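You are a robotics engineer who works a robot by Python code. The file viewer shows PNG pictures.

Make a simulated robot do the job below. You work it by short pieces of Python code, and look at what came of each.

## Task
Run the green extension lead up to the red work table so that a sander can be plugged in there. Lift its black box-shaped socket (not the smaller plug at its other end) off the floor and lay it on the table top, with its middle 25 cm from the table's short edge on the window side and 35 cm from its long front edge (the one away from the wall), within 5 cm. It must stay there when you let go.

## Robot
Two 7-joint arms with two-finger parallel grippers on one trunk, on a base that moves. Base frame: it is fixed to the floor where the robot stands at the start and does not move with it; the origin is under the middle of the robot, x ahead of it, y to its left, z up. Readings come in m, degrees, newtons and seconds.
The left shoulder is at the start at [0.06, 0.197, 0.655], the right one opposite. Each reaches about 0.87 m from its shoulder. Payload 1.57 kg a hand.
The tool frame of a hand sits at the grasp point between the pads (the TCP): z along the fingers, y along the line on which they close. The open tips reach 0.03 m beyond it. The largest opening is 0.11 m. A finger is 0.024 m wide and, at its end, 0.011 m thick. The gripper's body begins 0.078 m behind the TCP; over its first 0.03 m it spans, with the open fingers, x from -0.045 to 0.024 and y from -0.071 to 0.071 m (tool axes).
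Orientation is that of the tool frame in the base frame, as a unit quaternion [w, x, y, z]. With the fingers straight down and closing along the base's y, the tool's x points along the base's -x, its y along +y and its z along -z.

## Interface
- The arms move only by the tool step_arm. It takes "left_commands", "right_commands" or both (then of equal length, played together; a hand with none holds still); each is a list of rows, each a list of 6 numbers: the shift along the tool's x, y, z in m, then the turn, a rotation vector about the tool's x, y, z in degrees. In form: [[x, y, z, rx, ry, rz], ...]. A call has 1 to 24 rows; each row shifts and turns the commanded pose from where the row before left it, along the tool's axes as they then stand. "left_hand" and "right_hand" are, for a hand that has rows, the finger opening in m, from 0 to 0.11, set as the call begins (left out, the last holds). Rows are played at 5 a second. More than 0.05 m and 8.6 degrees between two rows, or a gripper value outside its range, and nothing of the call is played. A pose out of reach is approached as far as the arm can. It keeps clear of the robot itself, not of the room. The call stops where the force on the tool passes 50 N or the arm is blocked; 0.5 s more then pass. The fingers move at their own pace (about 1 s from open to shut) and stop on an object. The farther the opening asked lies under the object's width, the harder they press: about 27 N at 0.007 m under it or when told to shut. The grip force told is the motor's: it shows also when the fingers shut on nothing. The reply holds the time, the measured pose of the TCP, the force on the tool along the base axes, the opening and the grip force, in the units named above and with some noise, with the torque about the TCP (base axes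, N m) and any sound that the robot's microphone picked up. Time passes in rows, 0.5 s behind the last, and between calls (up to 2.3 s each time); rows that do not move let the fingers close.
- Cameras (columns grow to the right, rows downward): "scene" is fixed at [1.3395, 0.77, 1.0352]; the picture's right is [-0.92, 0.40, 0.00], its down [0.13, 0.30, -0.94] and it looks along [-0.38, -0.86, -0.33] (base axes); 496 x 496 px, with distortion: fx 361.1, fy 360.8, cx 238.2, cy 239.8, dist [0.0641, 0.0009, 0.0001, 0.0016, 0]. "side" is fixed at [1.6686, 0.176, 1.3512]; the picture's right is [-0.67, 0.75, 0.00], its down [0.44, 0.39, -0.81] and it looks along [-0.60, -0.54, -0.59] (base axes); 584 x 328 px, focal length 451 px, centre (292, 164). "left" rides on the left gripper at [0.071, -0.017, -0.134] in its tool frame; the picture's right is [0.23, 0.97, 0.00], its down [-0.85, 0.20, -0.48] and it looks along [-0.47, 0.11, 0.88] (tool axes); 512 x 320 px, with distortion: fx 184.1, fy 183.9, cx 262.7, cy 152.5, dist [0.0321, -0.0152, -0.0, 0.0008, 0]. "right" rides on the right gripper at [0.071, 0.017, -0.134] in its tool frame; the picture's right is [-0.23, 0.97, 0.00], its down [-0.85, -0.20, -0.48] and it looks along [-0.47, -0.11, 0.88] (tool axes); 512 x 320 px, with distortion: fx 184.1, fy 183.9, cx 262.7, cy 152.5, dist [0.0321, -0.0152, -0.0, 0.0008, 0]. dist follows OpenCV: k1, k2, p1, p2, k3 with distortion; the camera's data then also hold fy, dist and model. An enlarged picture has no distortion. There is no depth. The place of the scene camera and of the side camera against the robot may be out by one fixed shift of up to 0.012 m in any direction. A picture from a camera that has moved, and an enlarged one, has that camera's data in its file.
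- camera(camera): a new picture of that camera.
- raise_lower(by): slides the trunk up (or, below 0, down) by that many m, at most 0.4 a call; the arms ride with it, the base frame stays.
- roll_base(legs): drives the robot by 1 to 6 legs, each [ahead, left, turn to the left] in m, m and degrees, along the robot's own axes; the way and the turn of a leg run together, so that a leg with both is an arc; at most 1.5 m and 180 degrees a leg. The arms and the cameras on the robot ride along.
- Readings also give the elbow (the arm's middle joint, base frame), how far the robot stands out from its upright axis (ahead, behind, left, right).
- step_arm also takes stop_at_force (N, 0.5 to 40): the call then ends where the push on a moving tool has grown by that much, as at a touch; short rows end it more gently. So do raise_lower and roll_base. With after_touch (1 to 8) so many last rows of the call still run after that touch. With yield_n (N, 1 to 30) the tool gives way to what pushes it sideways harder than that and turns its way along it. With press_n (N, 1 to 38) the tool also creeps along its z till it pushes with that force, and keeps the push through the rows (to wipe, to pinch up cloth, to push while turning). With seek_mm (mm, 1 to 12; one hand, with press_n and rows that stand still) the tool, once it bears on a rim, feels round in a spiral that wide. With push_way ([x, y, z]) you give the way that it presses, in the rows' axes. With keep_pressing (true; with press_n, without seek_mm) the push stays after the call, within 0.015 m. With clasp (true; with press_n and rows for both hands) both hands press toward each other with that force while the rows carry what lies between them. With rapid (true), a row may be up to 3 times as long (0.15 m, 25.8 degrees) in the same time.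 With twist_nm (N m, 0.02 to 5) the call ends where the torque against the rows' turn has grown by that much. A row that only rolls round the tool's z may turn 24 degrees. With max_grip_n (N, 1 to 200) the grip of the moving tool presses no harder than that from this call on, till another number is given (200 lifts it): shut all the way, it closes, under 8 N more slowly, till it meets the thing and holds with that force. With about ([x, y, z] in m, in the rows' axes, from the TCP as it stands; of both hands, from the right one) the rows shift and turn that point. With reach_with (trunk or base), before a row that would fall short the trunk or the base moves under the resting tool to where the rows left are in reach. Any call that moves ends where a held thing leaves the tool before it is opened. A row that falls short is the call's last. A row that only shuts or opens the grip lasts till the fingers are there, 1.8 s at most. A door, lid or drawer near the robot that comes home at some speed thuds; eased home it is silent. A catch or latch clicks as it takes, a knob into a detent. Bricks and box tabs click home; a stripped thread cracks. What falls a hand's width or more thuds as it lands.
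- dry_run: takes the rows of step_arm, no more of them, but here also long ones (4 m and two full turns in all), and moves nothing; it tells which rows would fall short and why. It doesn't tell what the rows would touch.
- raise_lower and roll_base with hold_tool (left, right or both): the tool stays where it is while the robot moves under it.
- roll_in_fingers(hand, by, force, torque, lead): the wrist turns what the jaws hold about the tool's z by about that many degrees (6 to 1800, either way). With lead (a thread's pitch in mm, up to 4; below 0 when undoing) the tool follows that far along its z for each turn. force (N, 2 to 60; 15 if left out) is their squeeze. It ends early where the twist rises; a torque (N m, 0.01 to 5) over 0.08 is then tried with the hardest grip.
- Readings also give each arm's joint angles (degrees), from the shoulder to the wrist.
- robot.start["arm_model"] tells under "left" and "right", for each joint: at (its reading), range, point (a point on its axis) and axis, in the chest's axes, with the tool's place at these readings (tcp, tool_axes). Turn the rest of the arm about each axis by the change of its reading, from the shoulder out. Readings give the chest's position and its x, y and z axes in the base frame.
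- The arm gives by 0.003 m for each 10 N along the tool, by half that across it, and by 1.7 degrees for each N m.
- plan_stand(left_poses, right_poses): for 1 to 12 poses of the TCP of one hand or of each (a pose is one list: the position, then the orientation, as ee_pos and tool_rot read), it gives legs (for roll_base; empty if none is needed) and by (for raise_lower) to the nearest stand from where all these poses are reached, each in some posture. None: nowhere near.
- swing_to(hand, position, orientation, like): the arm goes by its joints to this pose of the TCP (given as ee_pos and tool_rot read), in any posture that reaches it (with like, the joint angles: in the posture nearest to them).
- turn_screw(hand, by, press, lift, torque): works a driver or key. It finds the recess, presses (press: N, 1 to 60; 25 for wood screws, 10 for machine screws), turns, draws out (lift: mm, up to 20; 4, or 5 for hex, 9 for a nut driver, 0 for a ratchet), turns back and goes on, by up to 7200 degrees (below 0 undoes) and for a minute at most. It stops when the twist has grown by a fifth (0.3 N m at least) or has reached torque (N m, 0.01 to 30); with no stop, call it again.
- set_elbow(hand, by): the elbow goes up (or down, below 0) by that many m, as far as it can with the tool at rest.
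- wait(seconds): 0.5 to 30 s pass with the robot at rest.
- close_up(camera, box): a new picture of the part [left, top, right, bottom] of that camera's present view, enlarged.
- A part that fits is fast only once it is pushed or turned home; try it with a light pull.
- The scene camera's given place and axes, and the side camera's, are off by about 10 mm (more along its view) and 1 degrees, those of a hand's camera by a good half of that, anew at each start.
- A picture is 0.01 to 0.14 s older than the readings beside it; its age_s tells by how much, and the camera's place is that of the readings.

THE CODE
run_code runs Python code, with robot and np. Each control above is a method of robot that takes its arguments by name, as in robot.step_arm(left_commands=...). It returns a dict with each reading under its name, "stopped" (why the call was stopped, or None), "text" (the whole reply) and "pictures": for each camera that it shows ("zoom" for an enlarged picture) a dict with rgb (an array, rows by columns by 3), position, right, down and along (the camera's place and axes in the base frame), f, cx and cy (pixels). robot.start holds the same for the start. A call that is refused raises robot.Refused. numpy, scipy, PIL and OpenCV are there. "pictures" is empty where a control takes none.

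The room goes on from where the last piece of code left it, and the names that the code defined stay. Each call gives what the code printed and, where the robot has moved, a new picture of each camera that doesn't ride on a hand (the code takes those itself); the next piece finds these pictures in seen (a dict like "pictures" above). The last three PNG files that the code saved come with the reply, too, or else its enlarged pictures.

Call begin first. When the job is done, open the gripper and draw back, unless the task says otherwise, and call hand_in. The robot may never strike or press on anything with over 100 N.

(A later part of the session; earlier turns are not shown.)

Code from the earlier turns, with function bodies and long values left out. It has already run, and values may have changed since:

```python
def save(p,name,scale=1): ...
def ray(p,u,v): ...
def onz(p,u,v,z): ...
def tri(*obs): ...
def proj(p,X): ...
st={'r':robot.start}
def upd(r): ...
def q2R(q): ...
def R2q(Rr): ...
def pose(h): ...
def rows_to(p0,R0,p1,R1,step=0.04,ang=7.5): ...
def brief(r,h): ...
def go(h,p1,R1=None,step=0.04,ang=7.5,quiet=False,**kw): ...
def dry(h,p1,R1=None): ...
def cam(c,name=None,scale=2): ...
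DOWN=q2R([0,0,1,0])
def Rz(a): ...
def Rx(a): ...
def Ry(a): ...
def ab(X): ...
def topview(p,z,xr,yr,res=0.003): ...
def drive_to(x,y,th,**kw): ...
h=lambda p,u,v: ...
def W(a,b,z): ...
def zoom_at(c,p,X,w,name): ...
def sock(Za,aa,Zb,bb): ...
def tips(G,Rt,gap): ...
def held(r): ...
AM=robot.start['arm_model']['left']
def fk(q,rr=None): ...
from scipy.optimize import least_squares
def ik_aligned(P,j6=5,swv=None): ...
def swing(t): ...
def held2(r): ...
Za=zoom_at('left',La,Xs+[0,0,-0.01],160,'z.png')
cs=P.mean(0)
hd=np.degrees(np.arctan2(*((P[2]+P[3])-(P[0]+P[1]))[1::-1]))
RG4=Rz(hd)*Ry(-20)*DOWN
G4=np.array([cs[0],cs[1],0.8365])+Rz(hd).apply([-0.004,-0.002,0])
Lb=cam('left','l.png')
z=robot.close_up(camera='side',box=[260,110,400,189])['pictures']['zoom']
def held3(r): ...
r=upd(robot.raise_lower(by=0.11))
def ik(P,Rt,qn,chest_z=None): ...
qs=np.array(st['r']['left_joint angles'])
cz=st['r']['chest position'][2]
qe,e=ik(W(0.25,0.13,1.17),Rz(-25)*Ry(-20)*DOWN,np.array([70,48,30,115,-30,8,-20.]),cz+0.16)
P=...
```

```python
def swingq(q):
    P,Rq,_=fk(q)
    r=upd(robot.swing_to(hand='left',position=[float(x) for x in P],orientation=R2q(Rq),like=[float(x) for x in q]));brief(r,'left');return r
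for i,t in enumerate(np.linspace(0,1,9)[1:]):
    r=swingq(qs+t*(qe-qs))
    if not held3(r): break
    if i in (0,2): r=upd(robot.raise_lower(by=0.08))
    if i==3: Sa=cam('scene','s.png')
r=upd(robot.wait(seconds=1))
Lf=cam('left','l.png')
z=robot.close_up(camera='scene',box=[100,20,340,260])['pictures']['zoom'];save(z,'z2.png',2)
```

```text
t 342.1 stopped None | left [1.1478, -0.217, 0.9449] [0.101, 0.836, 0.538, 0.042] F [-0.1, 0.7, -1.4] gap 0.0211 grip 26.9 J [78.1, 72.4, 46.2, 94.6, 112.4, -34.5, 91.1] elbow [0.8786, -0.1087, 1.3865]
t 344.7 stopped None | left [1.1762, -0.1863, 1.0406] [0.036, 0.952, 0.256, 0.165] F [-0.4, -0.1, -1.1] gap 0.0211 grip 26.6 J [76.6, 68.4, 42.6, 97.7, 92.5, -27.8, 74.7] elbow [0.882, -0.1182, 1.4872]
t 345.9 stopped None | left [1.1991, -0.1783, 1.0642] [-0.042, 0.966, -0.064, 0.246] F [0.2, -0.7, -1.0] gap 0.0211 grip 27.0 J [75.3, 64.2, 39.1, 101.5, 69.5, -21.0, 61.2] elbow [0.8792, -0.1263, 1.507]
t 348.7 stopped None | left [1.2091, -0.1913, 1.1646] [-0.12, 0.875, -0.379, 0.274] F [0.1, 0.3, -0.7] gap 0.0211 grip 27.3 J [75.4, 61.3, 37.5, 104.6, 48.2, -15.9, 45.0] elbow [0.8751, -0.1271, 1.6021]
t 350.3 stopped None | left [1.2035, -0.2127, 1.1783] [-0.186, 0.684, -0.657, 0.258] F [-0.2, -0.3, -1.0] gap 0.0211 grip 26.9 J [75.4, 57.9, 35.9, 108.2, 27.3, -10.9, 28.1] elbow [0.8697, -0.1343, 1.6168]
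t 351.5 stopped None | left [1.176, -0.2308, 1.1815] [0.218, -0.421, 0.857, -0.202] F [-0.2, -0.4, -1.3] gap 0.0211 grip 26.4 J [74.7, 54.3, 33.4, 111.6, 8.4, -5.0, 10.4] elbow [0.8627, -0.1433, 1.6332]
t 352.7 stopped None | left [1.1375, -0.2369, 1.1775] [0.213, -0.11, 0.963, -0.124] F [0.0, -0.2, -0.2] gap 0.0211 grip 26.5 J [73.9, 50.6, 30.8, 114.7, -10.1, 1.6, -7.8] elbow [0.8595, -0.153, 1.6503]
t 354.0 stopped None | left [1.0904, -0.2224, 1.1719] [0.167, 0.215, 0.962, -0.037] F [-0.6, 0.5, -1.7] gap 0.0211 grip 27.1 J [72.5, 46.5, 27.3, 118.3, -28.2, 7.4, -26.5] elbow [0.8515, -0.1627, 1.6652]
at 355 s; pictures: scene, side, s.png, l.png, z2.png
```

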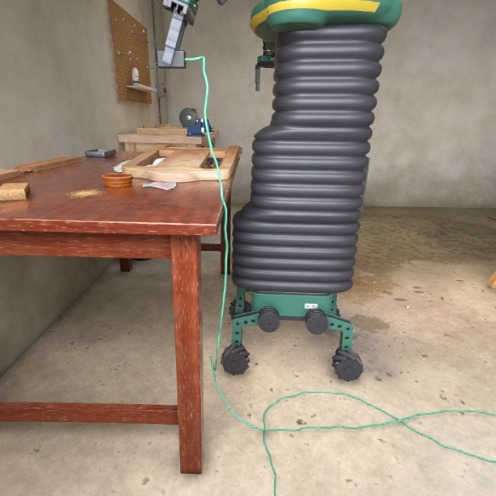

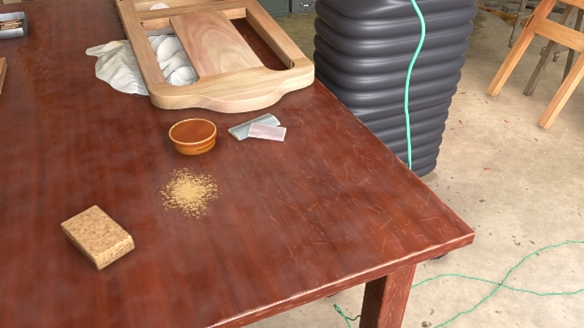

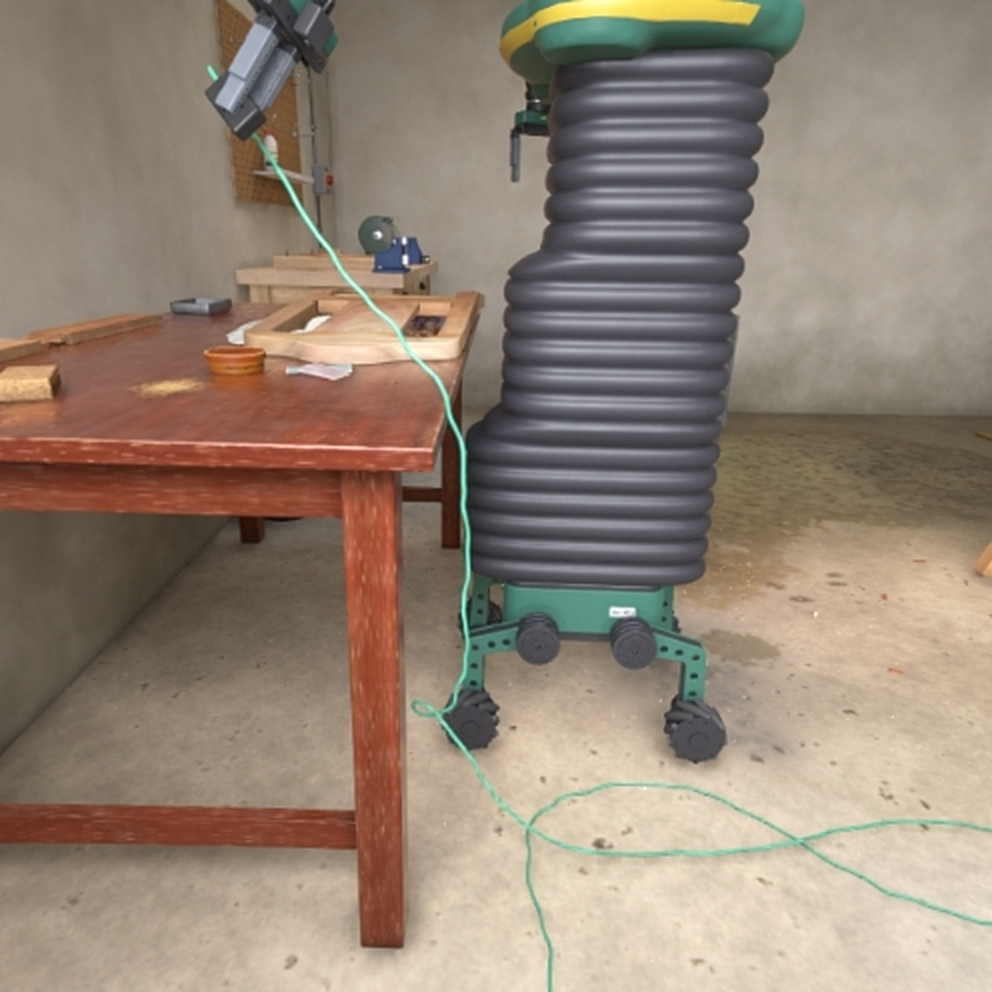

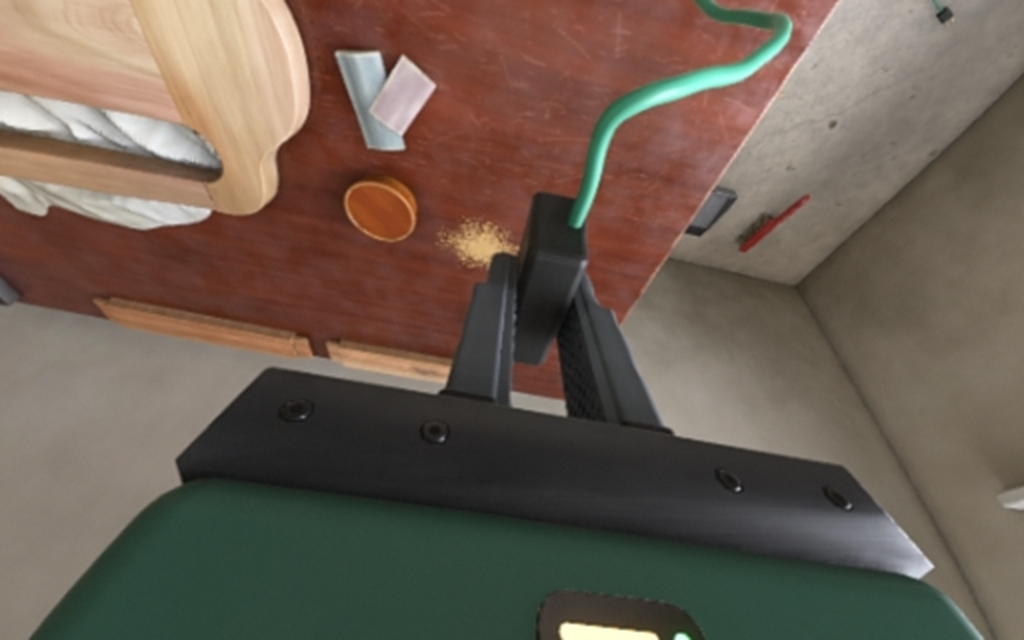

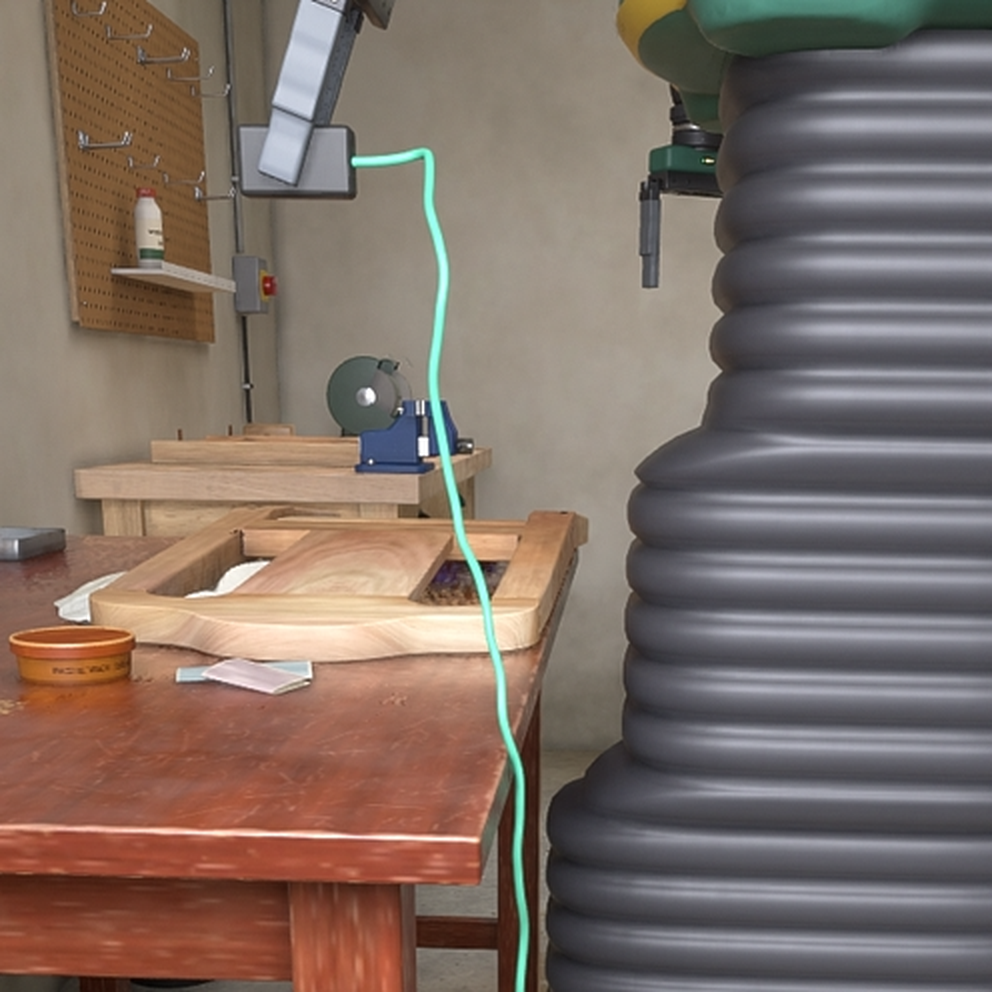

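```python
RP4=Rz(-18)*Ry(-20)*DOWN
r=go('left',W(0.25,0.10,1.16),RP4,step=0.012,ang=2)
for by,(b,z) in [(-0.06,(0.20,1.06)),(-0.08,(0.28,0.98)),(-0.07,(0.33,0.91))]:
    if not held3(r): break
    r=upd(robot.raise_lower(by=by/2))
    r=go('left',W(0.25,b,z-by/2),RP4,step=0.012,ang=2)
    r=upd(robot.raise_lower(by=by/2))
if held3(r): r=upd(robot.raise_lower(by=-0.03))
if held3(r): r=go('left',W(0.25,0.355,0.85),RP4,step=0.008,ang=2);print(r['chest position'])
Lf=cam('left','l.png')
z=robot.close_up(camera='side',box=[180,110,460,267])['pictures']['zoom'];save(z,'z.png',2)
z=robot.close_up(camera='scene',box=[60,120,260,320])['pictures']['zoom'];save(z,'z2.png',2)
```

```text
t 357.3 stopped None | left [1.0649, -0.2121, 1.1587] [0.173, 0.155, 0.972, -0.024] F [-0.8, 0.0, -0.8] gap 0.0211 grip 27.4 J [69.7, 45.1, 20.5, 123.9, -25.9, -1.2, -22.9] elbow [0.8564, -0.1736, 1.6714]
t 360.9 stopped None | left [1.1546, -0.2535, 1.0891] [0.171, 0.152, 0.973, -0.028] F [-0.1, 0.3, -1.7] gap 0.0211 grip 27.2 J [54.2, 56.7, 16.3, 104.7, -14.0, 4.2, -24.9] elbow [0.9223, -0.2087, 1.5899]
t 365.2 stopped None | left [1.226, -0.2884, 1.0199] [0.174, 0.154, 0.972, -0.027] F [-1.4, 0.1, -0.8] gap 0.0211 grip 26.8 J [45.2, 62.1, 14.7, 88.7, -11.0, 12.7, -21.8] elbow [0.9525, -0.2442, 1.4952]
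t 368.8 stopped None | left [1.2725, -0.3098, 0.9441] [0.171, 0.153, 0.973, -0.027] F [-0.5, -0.9, -1.2] gap 0.0211 grip 26.9 J [40.4, 67.9, 14.4, 74.1, -10.7, 21.1, -19.5] elbow [0.9689, -0.2659, 1.3876]
t 372.6 stopped None | left [1.2947, -0.3188, 0.8497] [0.171, 0.154, 0.973, -0.026] F [0.3, 1.7, -0.1] gap 0.0211 grip 26.7 J [37.9, 76.1, 14.3, 62.7, -11.0, 24.1, -19.2] elbow [0.9769, -0.278, 1.2829]
[0.5347, -0.4835, 1.2401]
at 374 s; pictures: scene, side, l.png, z.png, z2.png
```

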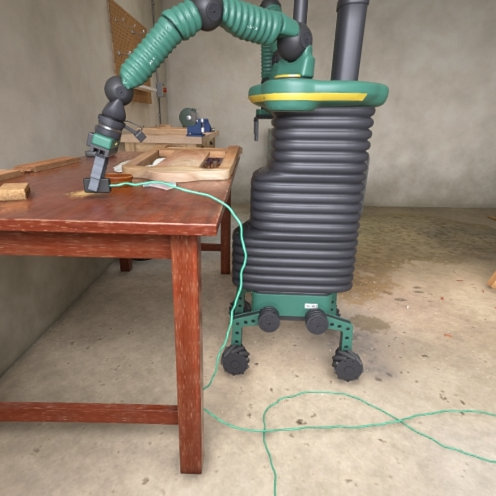

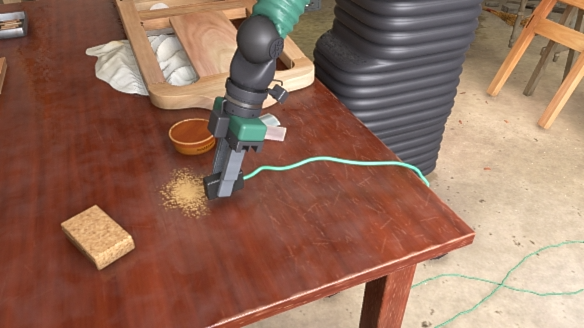

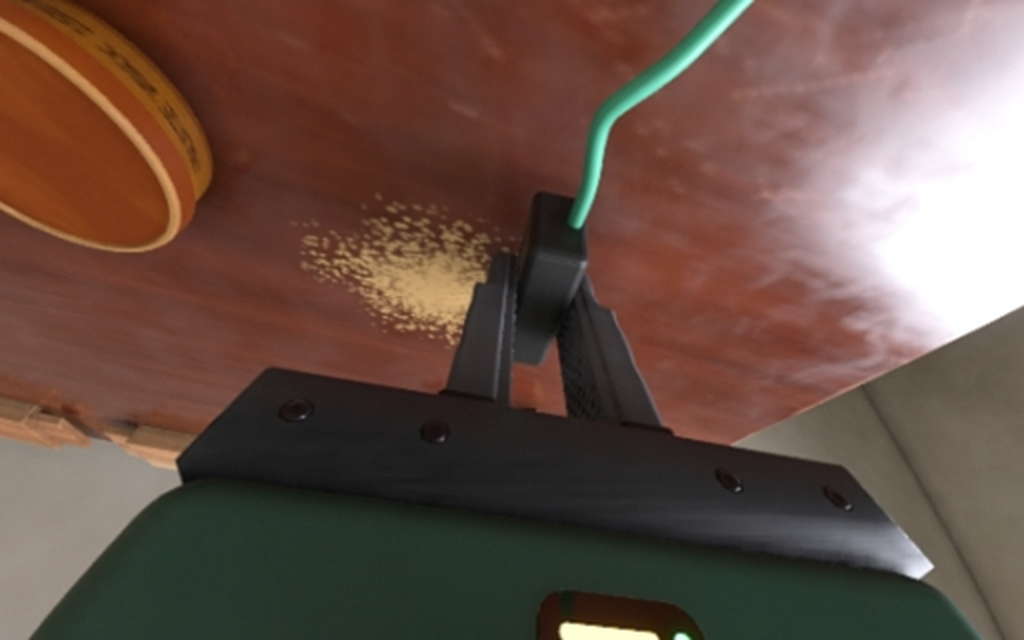

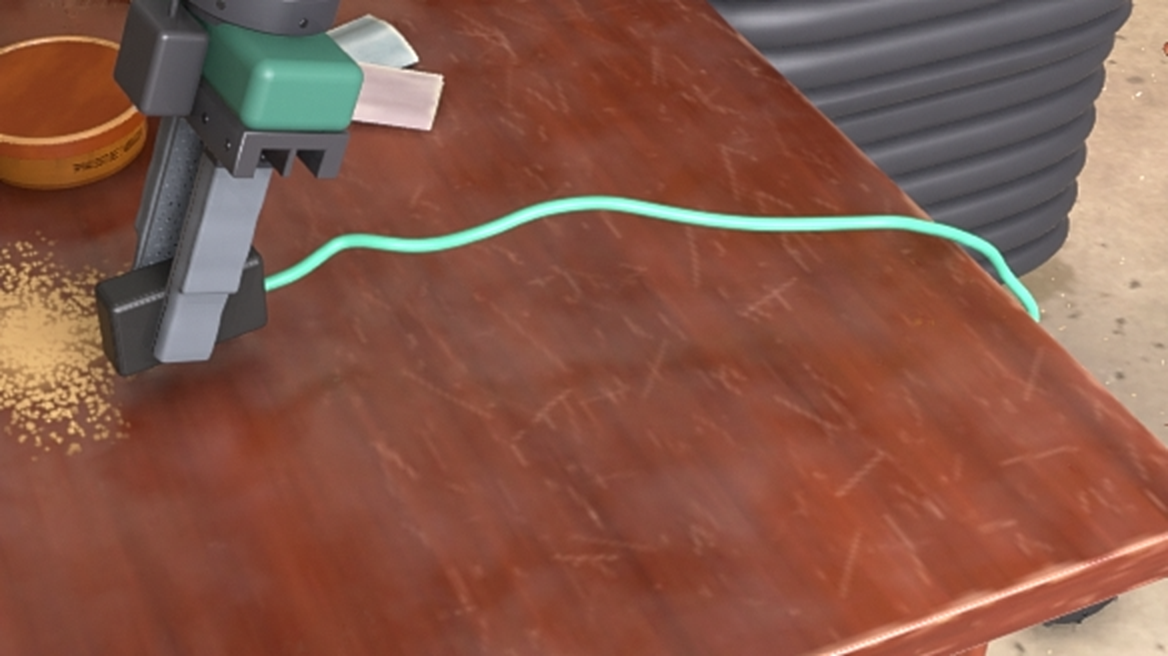

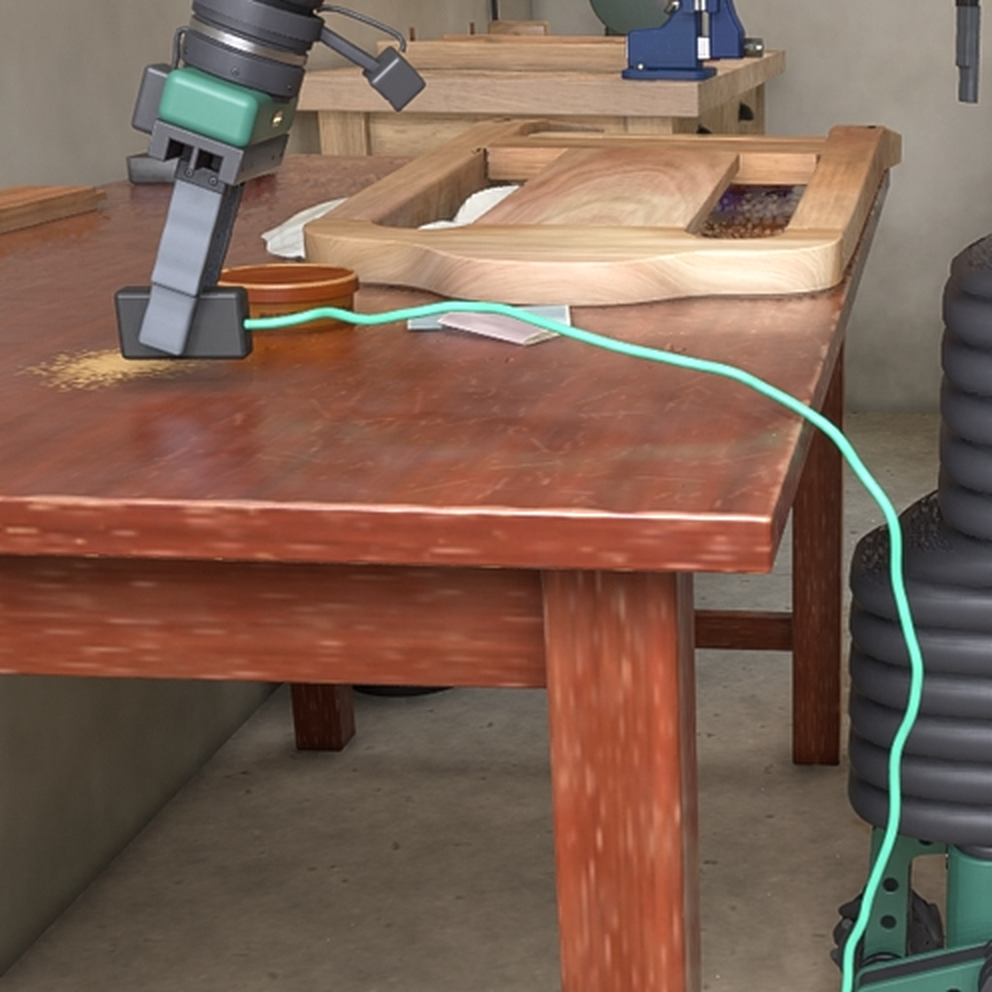

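```python
r=go('left',W(0.25,0.372,0.848),RP4,step=0.005)
r=go('left',W(0.25,0.349,0.843),RP4,step=0.004)
r=go('left',W(0.25,0.348,0.834),RP4,step=0.0015,stop_at_force=3)
r=upd(robot.wait(seconds=0.6));brief(r,'left');print(ab(r['left_ee_pos']))
if r['left_ee_pos'][2]<0.839:
    for i,g in enumerate((0.027,0.033)):
        r=upd(robot.step_arm(left_commands=[[0]*6]*5,left_hand=g));brief(r,'left')
        Lj=cam('left','l%d.png'%i)
z=robot.close_up(camera='scene',box=[60,150,150,240])['pictures']['zoom'];save(z,'z.png',2)
```

```text
t 375.1 stopped None | left [1.3104, -0.324, 0.8483] [0.17, 0.154, 0.973, -0.027] F [-0.4, -0.4, 0.0] gap 0.0211 grip 26.7 J [36.4, 79.4, 14.5, 55.4, -10.8, 28.0, -19.2] elbow [0.9807, -0.2836, 1.2625]
t 376.6 stopped None | left [1.2891, -0.3162, 0.843] [0.171, 0.154, 0.973, -0.026] F [-0.2, 0.2, -0.2] gap 0.0211 grip 26.9 J [38.2, 76.5, 14.2, 63.4, -11.0, 22.9, -19.5] elbow [0.9794, -0.2758, 1.2773]
t 378.6 stopped stopped in row 7 (left hand): the force on the tool changed by as much as was asked; the commanded pose now lies on the row's line, as far along as the tool got | left [1.2884, -0.317, 0.8357] [0.171, 0.154, 0.973, -0.026] F [-0.6, -0.1, -1.2] gap 0.0211 grip 27.5 J [38.2, 77.3, 14.1, 63.1, -11.0, 22.6, -19.6] elbow [0.977, -0.2753, 1.2768]
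t 379.3 stopped None | left [1.2884, -0.3169, 0.8358] [0.171, 0.154, 0.973, -0.026] F [-0.2, -0.6, -0.7] gap 0.0211 grip 26.8 J [38.2, 77.3, 14.1, 63.1, -11.0, 22.6, -19.6] elbow [0.977, -0.2753, 1.2768]
[0.2515 0.3487]
t 381.2 stopped None | left [1.2889, -0.3165, 0.8353] [0.172, 0.153, 0.973, -0.029] F [-0.6, 0.6, -0.2] gap 0.027 grip 0.4 J [38.5, 77.6, 14.5, 62.7, -10.9, 22.8, -20.0] elbow [0.9815, -0.2758, 1.2732]
t 382.8 stopped None | left [1.2887, -0.3166, 0.8357] [0.171, 0.153, 0.973, -0.029] F [0.2, -0.2, 0.3] gap 0.0327 grip 0.8 J [38.5, 77.5, 14.4, 62.8, -10.9, 22.8, -19.9] elbow [0.9785, -0.2744, 1.2755]
at 383 s; pictures: scene, side, l0.png, l1.png, z.png
```

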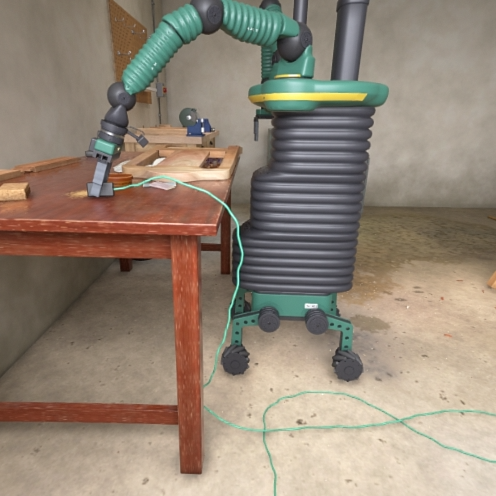

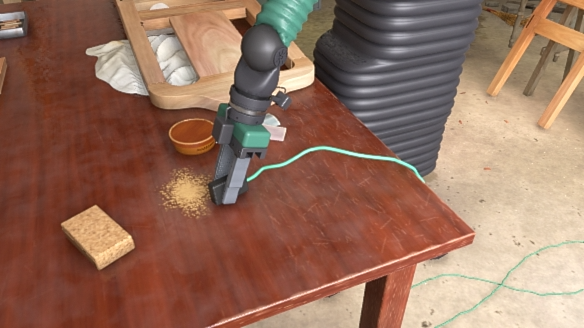

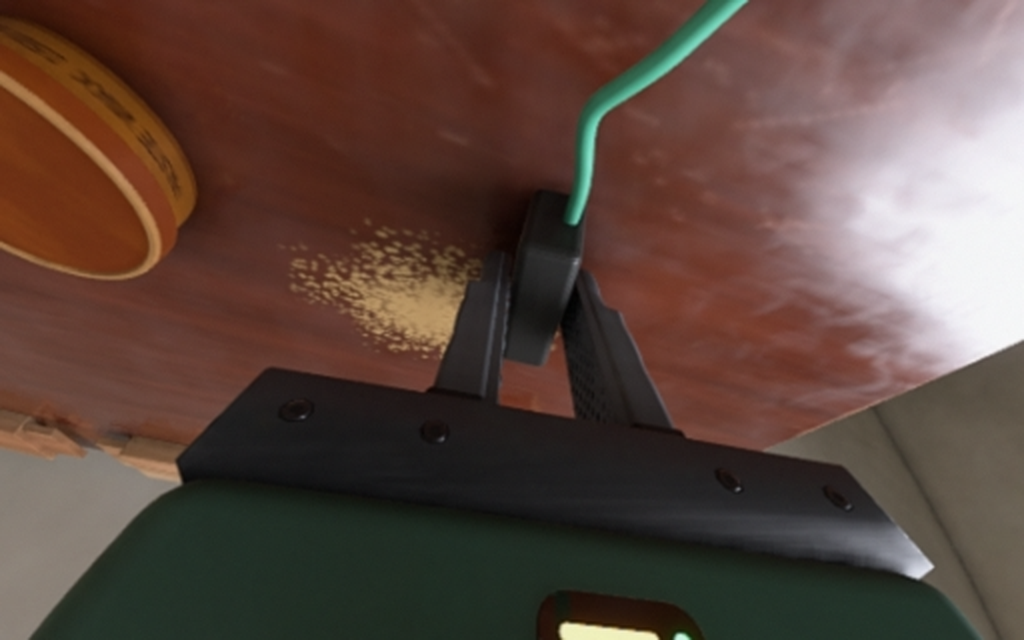

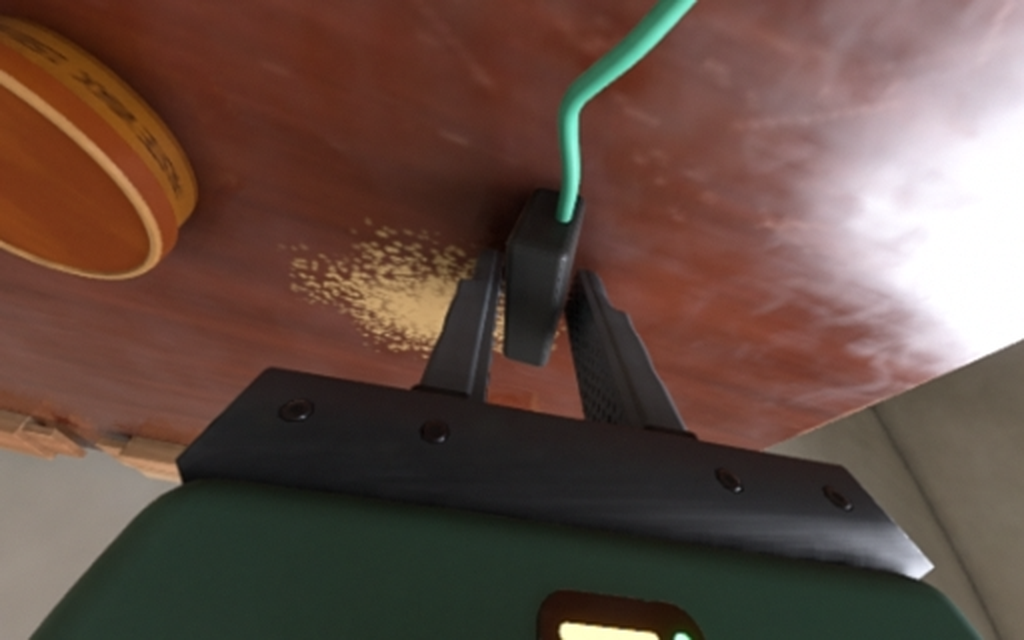

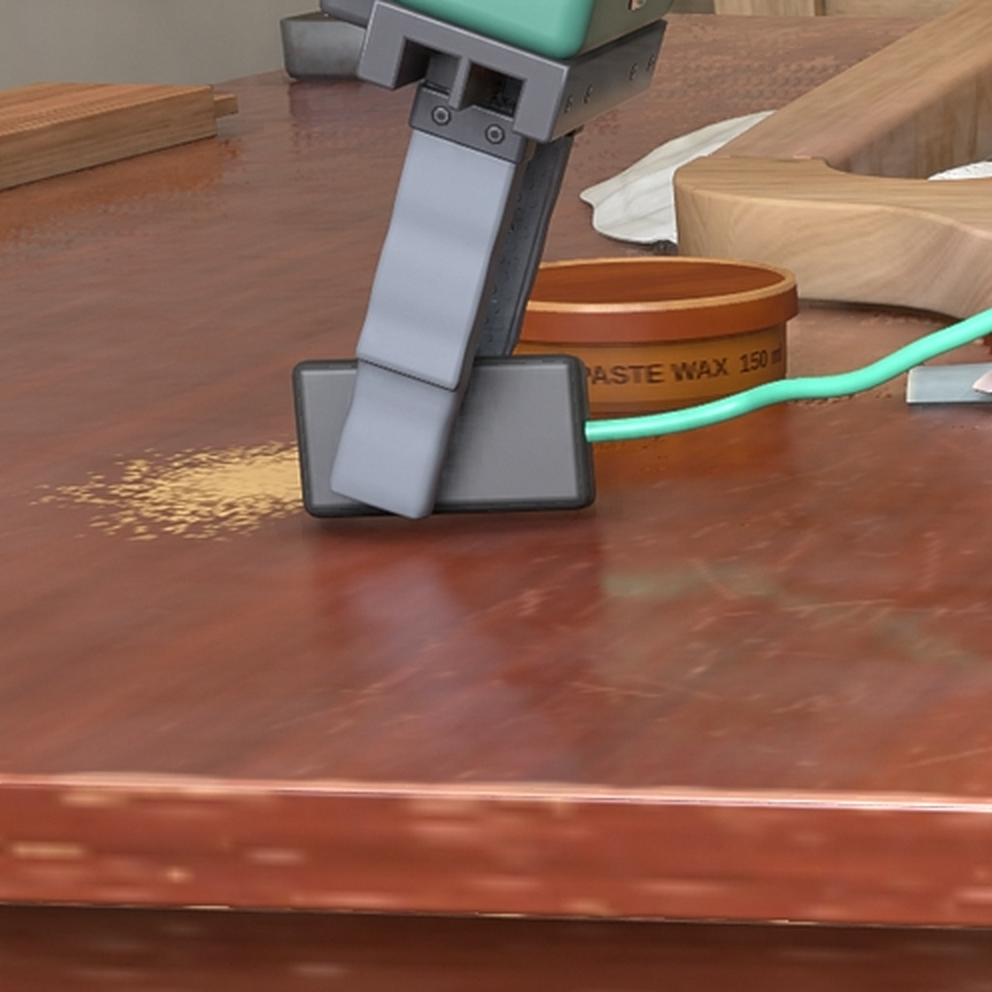

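```python
r=upd(robot.step_arm(left_commands=[[0]*6]*6,left_hand=0.0));brief(r,'left')
r=upd(robot.wait(seconds=1));brief(r,'left')
Lj=cam('left','l.png')
z=robot.close_up(camera='scene',box=[60,120,260,320])['pictures']['zoom'];save(z,'z.png',2)
z=robot.close_up(camera='side',box=[180,110,460,267])['pictures']['zoom'];save(z,'z2.png',2)
```

```text
t 384.7 stopped None | left [1.2892, -0.3161, 0.8365] [0.172, 0.156, 0.972, -0.029] F [0.5, 0.1, 0.0] gap 0.0213 grip 26.9 J [38.6, 77.6, 14.6, 62.9, -11.0, 22.5, -20.2] elbow [0.9793, -0.2706, 1.2728]
t 385.7 stopped None | left [1.2892, -0.316, 0.8365] [0.172, 0.156, 0.972, -0.029] F [-0.2, -0.6, 0.1] gap 0.0213 grip 26.1 J [38.6, 77.6, 14.6, 62.9, -11.0, 22.5, -20.2] elbow [0.9793, -0.2706, 1.2728]
at 386 s; pictures: scene, side, l.png, z.png, z2.png
```

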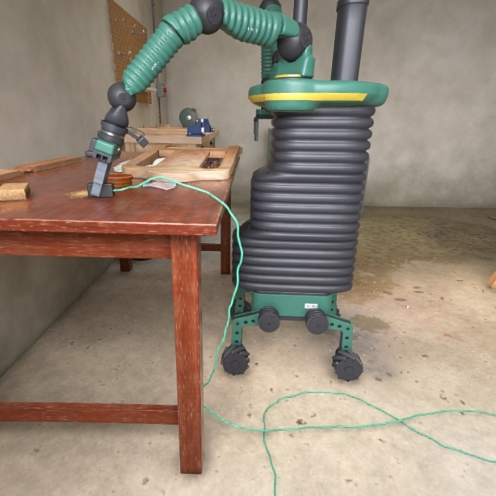

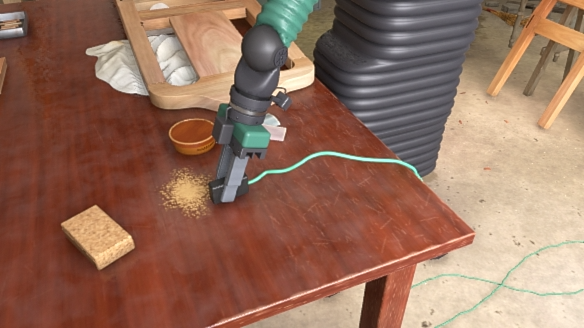

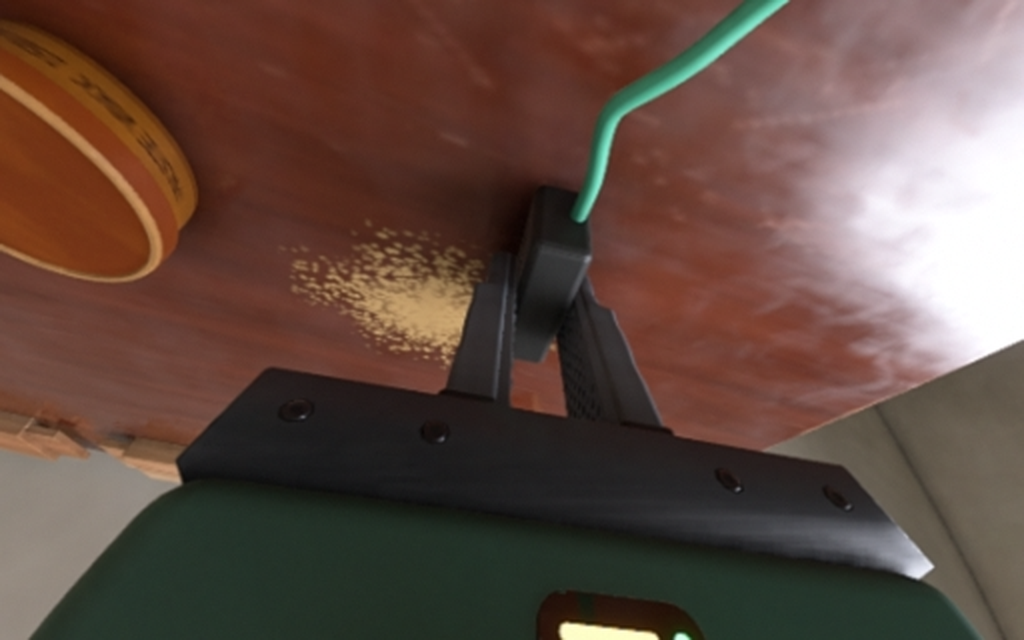

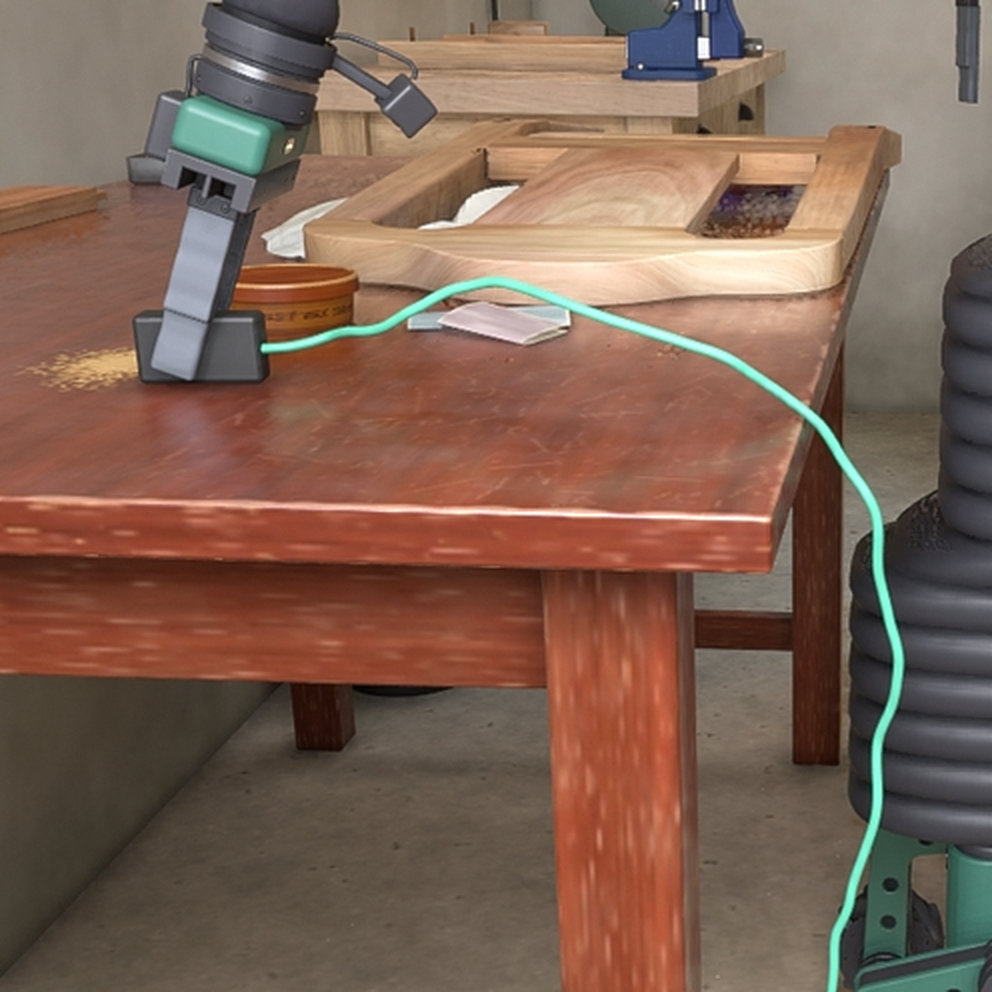

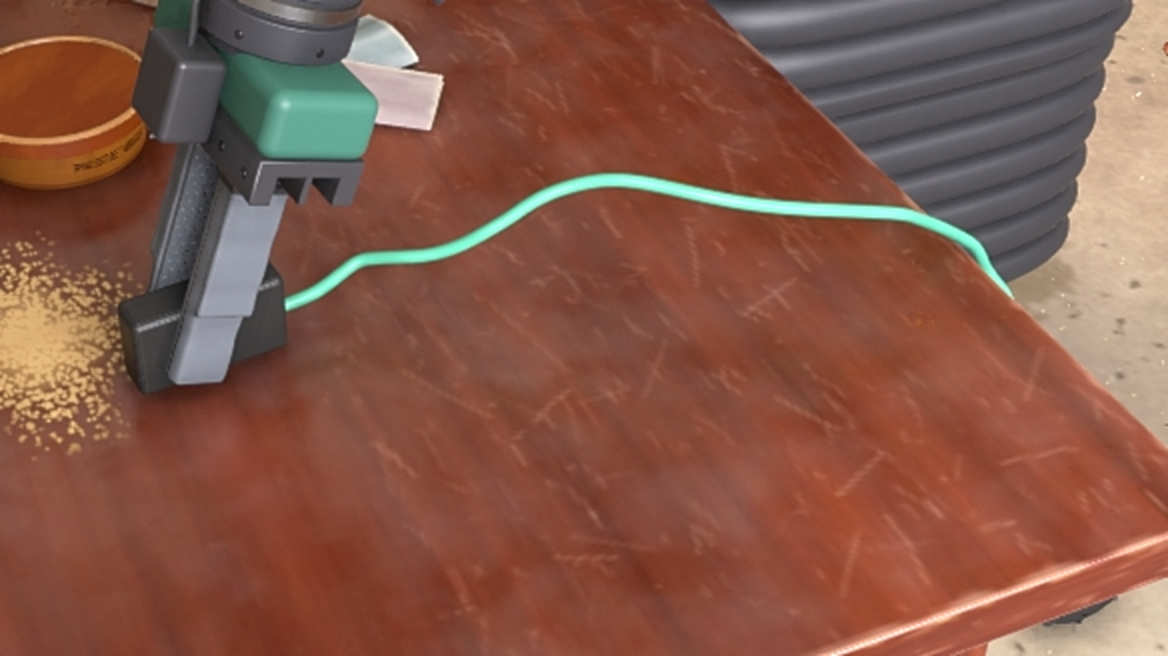

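```python
RP4=Rz(-25)*Ry(-20)*DOWN
r=go('left',W(0.25,0.34,0.88),RP4,step=0.01,ang=2)
for by,(b,z) in [(0.08,(0.28,1.0)),(0.08,(0.20,1.08)),(0.07,(0.10,1.16))]:
    if not held3(r): break
    r=upd(robot.raise_lower(by=by))
    r=go('left',W(0.24,b,z),RP4,step=0.012,ang=2)
qs=np.array(st['r']['left_joint angles']);print(r['chest position'])
qe=qs.copy();qe[4]=-158;qe[6]=-166;qe[5]=6
for t in np.linspace(0,1,8):
    P,Rq,pts=fk(qs+t*(qe-qs));cab=Rq.apply([np.cos(np.radians(20)),0,-np.sin(np.radians(20))])
    print(round(t,2),ab(P),round(P[2],3),'tool z',Rq.apply([0,0,1]),'cable az',np.degrees(np.arctan2(cab[1],cab[0])).round(),'el',np.degrees(np.arcsin(cab[2])).round())
```

```text
t 387.2 stopped None | left [1.2823, -0.3114, 0.8803] [0.168, 0.211, 0.962, -0.036] F [-0.9, 0.2, -0.3] gap 0.0213 grip 26.6 J [42.5, 70.7, 18.3, 69.2, -12.6, 25.1, -26.9] elbow [0.9695, -0.2548, 1.3137]
t 390.7 stopped None | left [1.2297, -0.2785, 0.9996] [0.169, 0.214, 0.961, -0.041] F [-0.5, 0.3, -0.5] gap 0.0213 grip 26.9 J [51.3, 59.6, 21.2, 86.8, -13.3, 20.6, -29.9] elbow [0.9336, -0.2215, 1.4478]
t 394.1 stopped None | left [1.1583, -0.2447, 1.0813] [0.169, 0.214, 0.961, -0.036] F [-1.0, 0.4, -0.2] gap 0.0213 grip 26.7 J [59.9, 52.5, 21.6, 104.3, -13.1, 11.5, -35.0] elbow [0.901, -0.1935, 1.5648]
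t 397.8 stopped None | left [1.0682, -0.1995, 1.1606] [0.17, 0.214, 0.961, -0.041] F [0.3, 1.2, -0.1] gap 0.0212 grip 26.7 J [77.5, 46.8, 26.9, 120.3, -19.9, 6.1, -39.6] elbow [0.841, -0.1462, 1.6626]
[0.5336, -0.483, 1.4697]
0.0 [0.2374 0.0986] 1.161 tool z [ 0.3095 -0.15   -0.939 ] cable az 155.0 el -0.0
0.14 [0.2298 0.0945] 1.16 tool z [ 0.3076 -0.1141 -0.9447] cable az 120.0 el 5.0
0.29 [0.2211 0.0929] 1.159 tool z [ 0.3169 -0.0791 -0.9452] cable az 87.0 el 17.0
0.43 [0.2125 0.0941] 1.161 tool z [ 0.3364 -0.049  -0.9405] cable az 51.0 el 31.0
0.57 [0.2049 0.0978] 1.163 tool z [ 0.3637 -0.0273 -0.9311] cable az 8.0 el 41.0
0.71 [0.1992 0.1037] 1.166 tool z [ 0.3955 -0.0165 -0.9183] cable az -40.0 el 40.0
0.86 [0.1961 0.1111] 1.169 tool z [ 0.4282 -0.0178 -0.9035] cable az -81.0 el 28.0
1.0 [0.1959 0.119 ] 1.173 tool z [ 0.4579 -0.0311 -0.8884] cable az -115.0 el 12.0
at 398 s; pictures: scene, side
```

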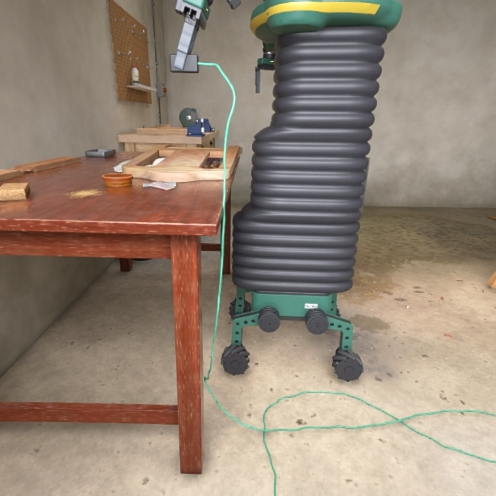

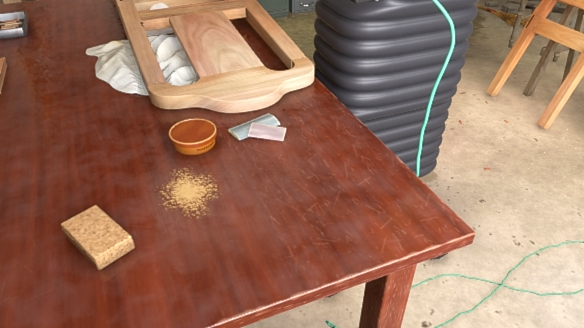

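```python
for t in np.linspace(0,1,8)[1:]:
    r=swingq(qs+t*(qe-qs))
    if not held3(r): break
Sa=cam('scene','s.png')
r=upd(robot.wait(seconds=20))
Sb=cam('scene','s2.png')
Lf=cam('left','l.png')
```

```text
t 399.1 stopped None | left [1.0678, -0.1905, 1.16] [0.165, 0.509, 0.844, 0.034] F [-0.7, 0.0, -1.9] gap 0.0212 grip 27.2 J [77.6, 46.6, 26.7, 120.4, -38.2, 5.7, -58.9] elbow [0.839, -0.1481, 1.6615]
t 400.3 stopped None | left [1.0697, -0.1825, 1.1586] [0.135, 0.754, 0.636, 0.096] F [0.0, 0.3, -2.1] gap 0.0214 grip 26.5 J [77.8, 46.9, 27.0, 120.1, -56.4, 6.0, -78.9] elbow [0.8418, -0.146, 1.6608]
t 401.4 stopped None | left [1.0739, -0.1769, 1.1621] [0.083, 0.917, 0.361, 0.149] F [-0.1, 0.5, -0.5] gap 0.0214 grip 26.9 J [76.9, 46.1, 26.2, 120.5, -75.6, 5.7, -96.7] elbow [0.841, -0.152, 1.6665]
t 402.5 stopped None | left [1.0798, -0.1692, 1.1629] [0.022, 0.981, 0.048, 0.185] F [-1.4, 0.2, -0.6] gap 0.0214 grip 26.9 J [81.4, 48.0, 31.0, 120.7, -99.1, 8.6, -113.3] elbow [0.8302, -0.1368, 1.6587]
t 403.6 stopped None | left [1.0877, -0.1676, 1.1671] [-0.049, 0.941, -0.271, 0.198] F [0.1, 0.4, -1.1] gap 0.0214 grip 26.9 J [79.3, 46.8, 28.7, 120.7, -115.6, 6.7, -133.7] elbow [0.833, -0.1442, 1.6604]
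t 404.8 stopped None | left [1.0972, -0.1659, 1.1684] [-0.118, 0.8, -0.558, 0.184] F [0.7, -0.5, 0.2] gap 0.0214 grip 27.2 J [78.4, 47.0, 27.6, 120.2, -135.7, 6.1, -151.0] elbow [0.8349, -0.1439, 1.6605]
t 405.9 stopped None | left [1.105, -0.1681, 1.1704] [0.181, -0.574, 0.784, -0.154] F [-0.3, 0.4, -1.1] gap 0.0214 grip 27.2 J [78.5, 47.2, 27.6, 120.0, -156.0, 5.8, -168.6] elbow [0.8348, -0.1451, 1.6567]
at 427 s; pictures: scene, side, s.png, s2.png, l.png
```

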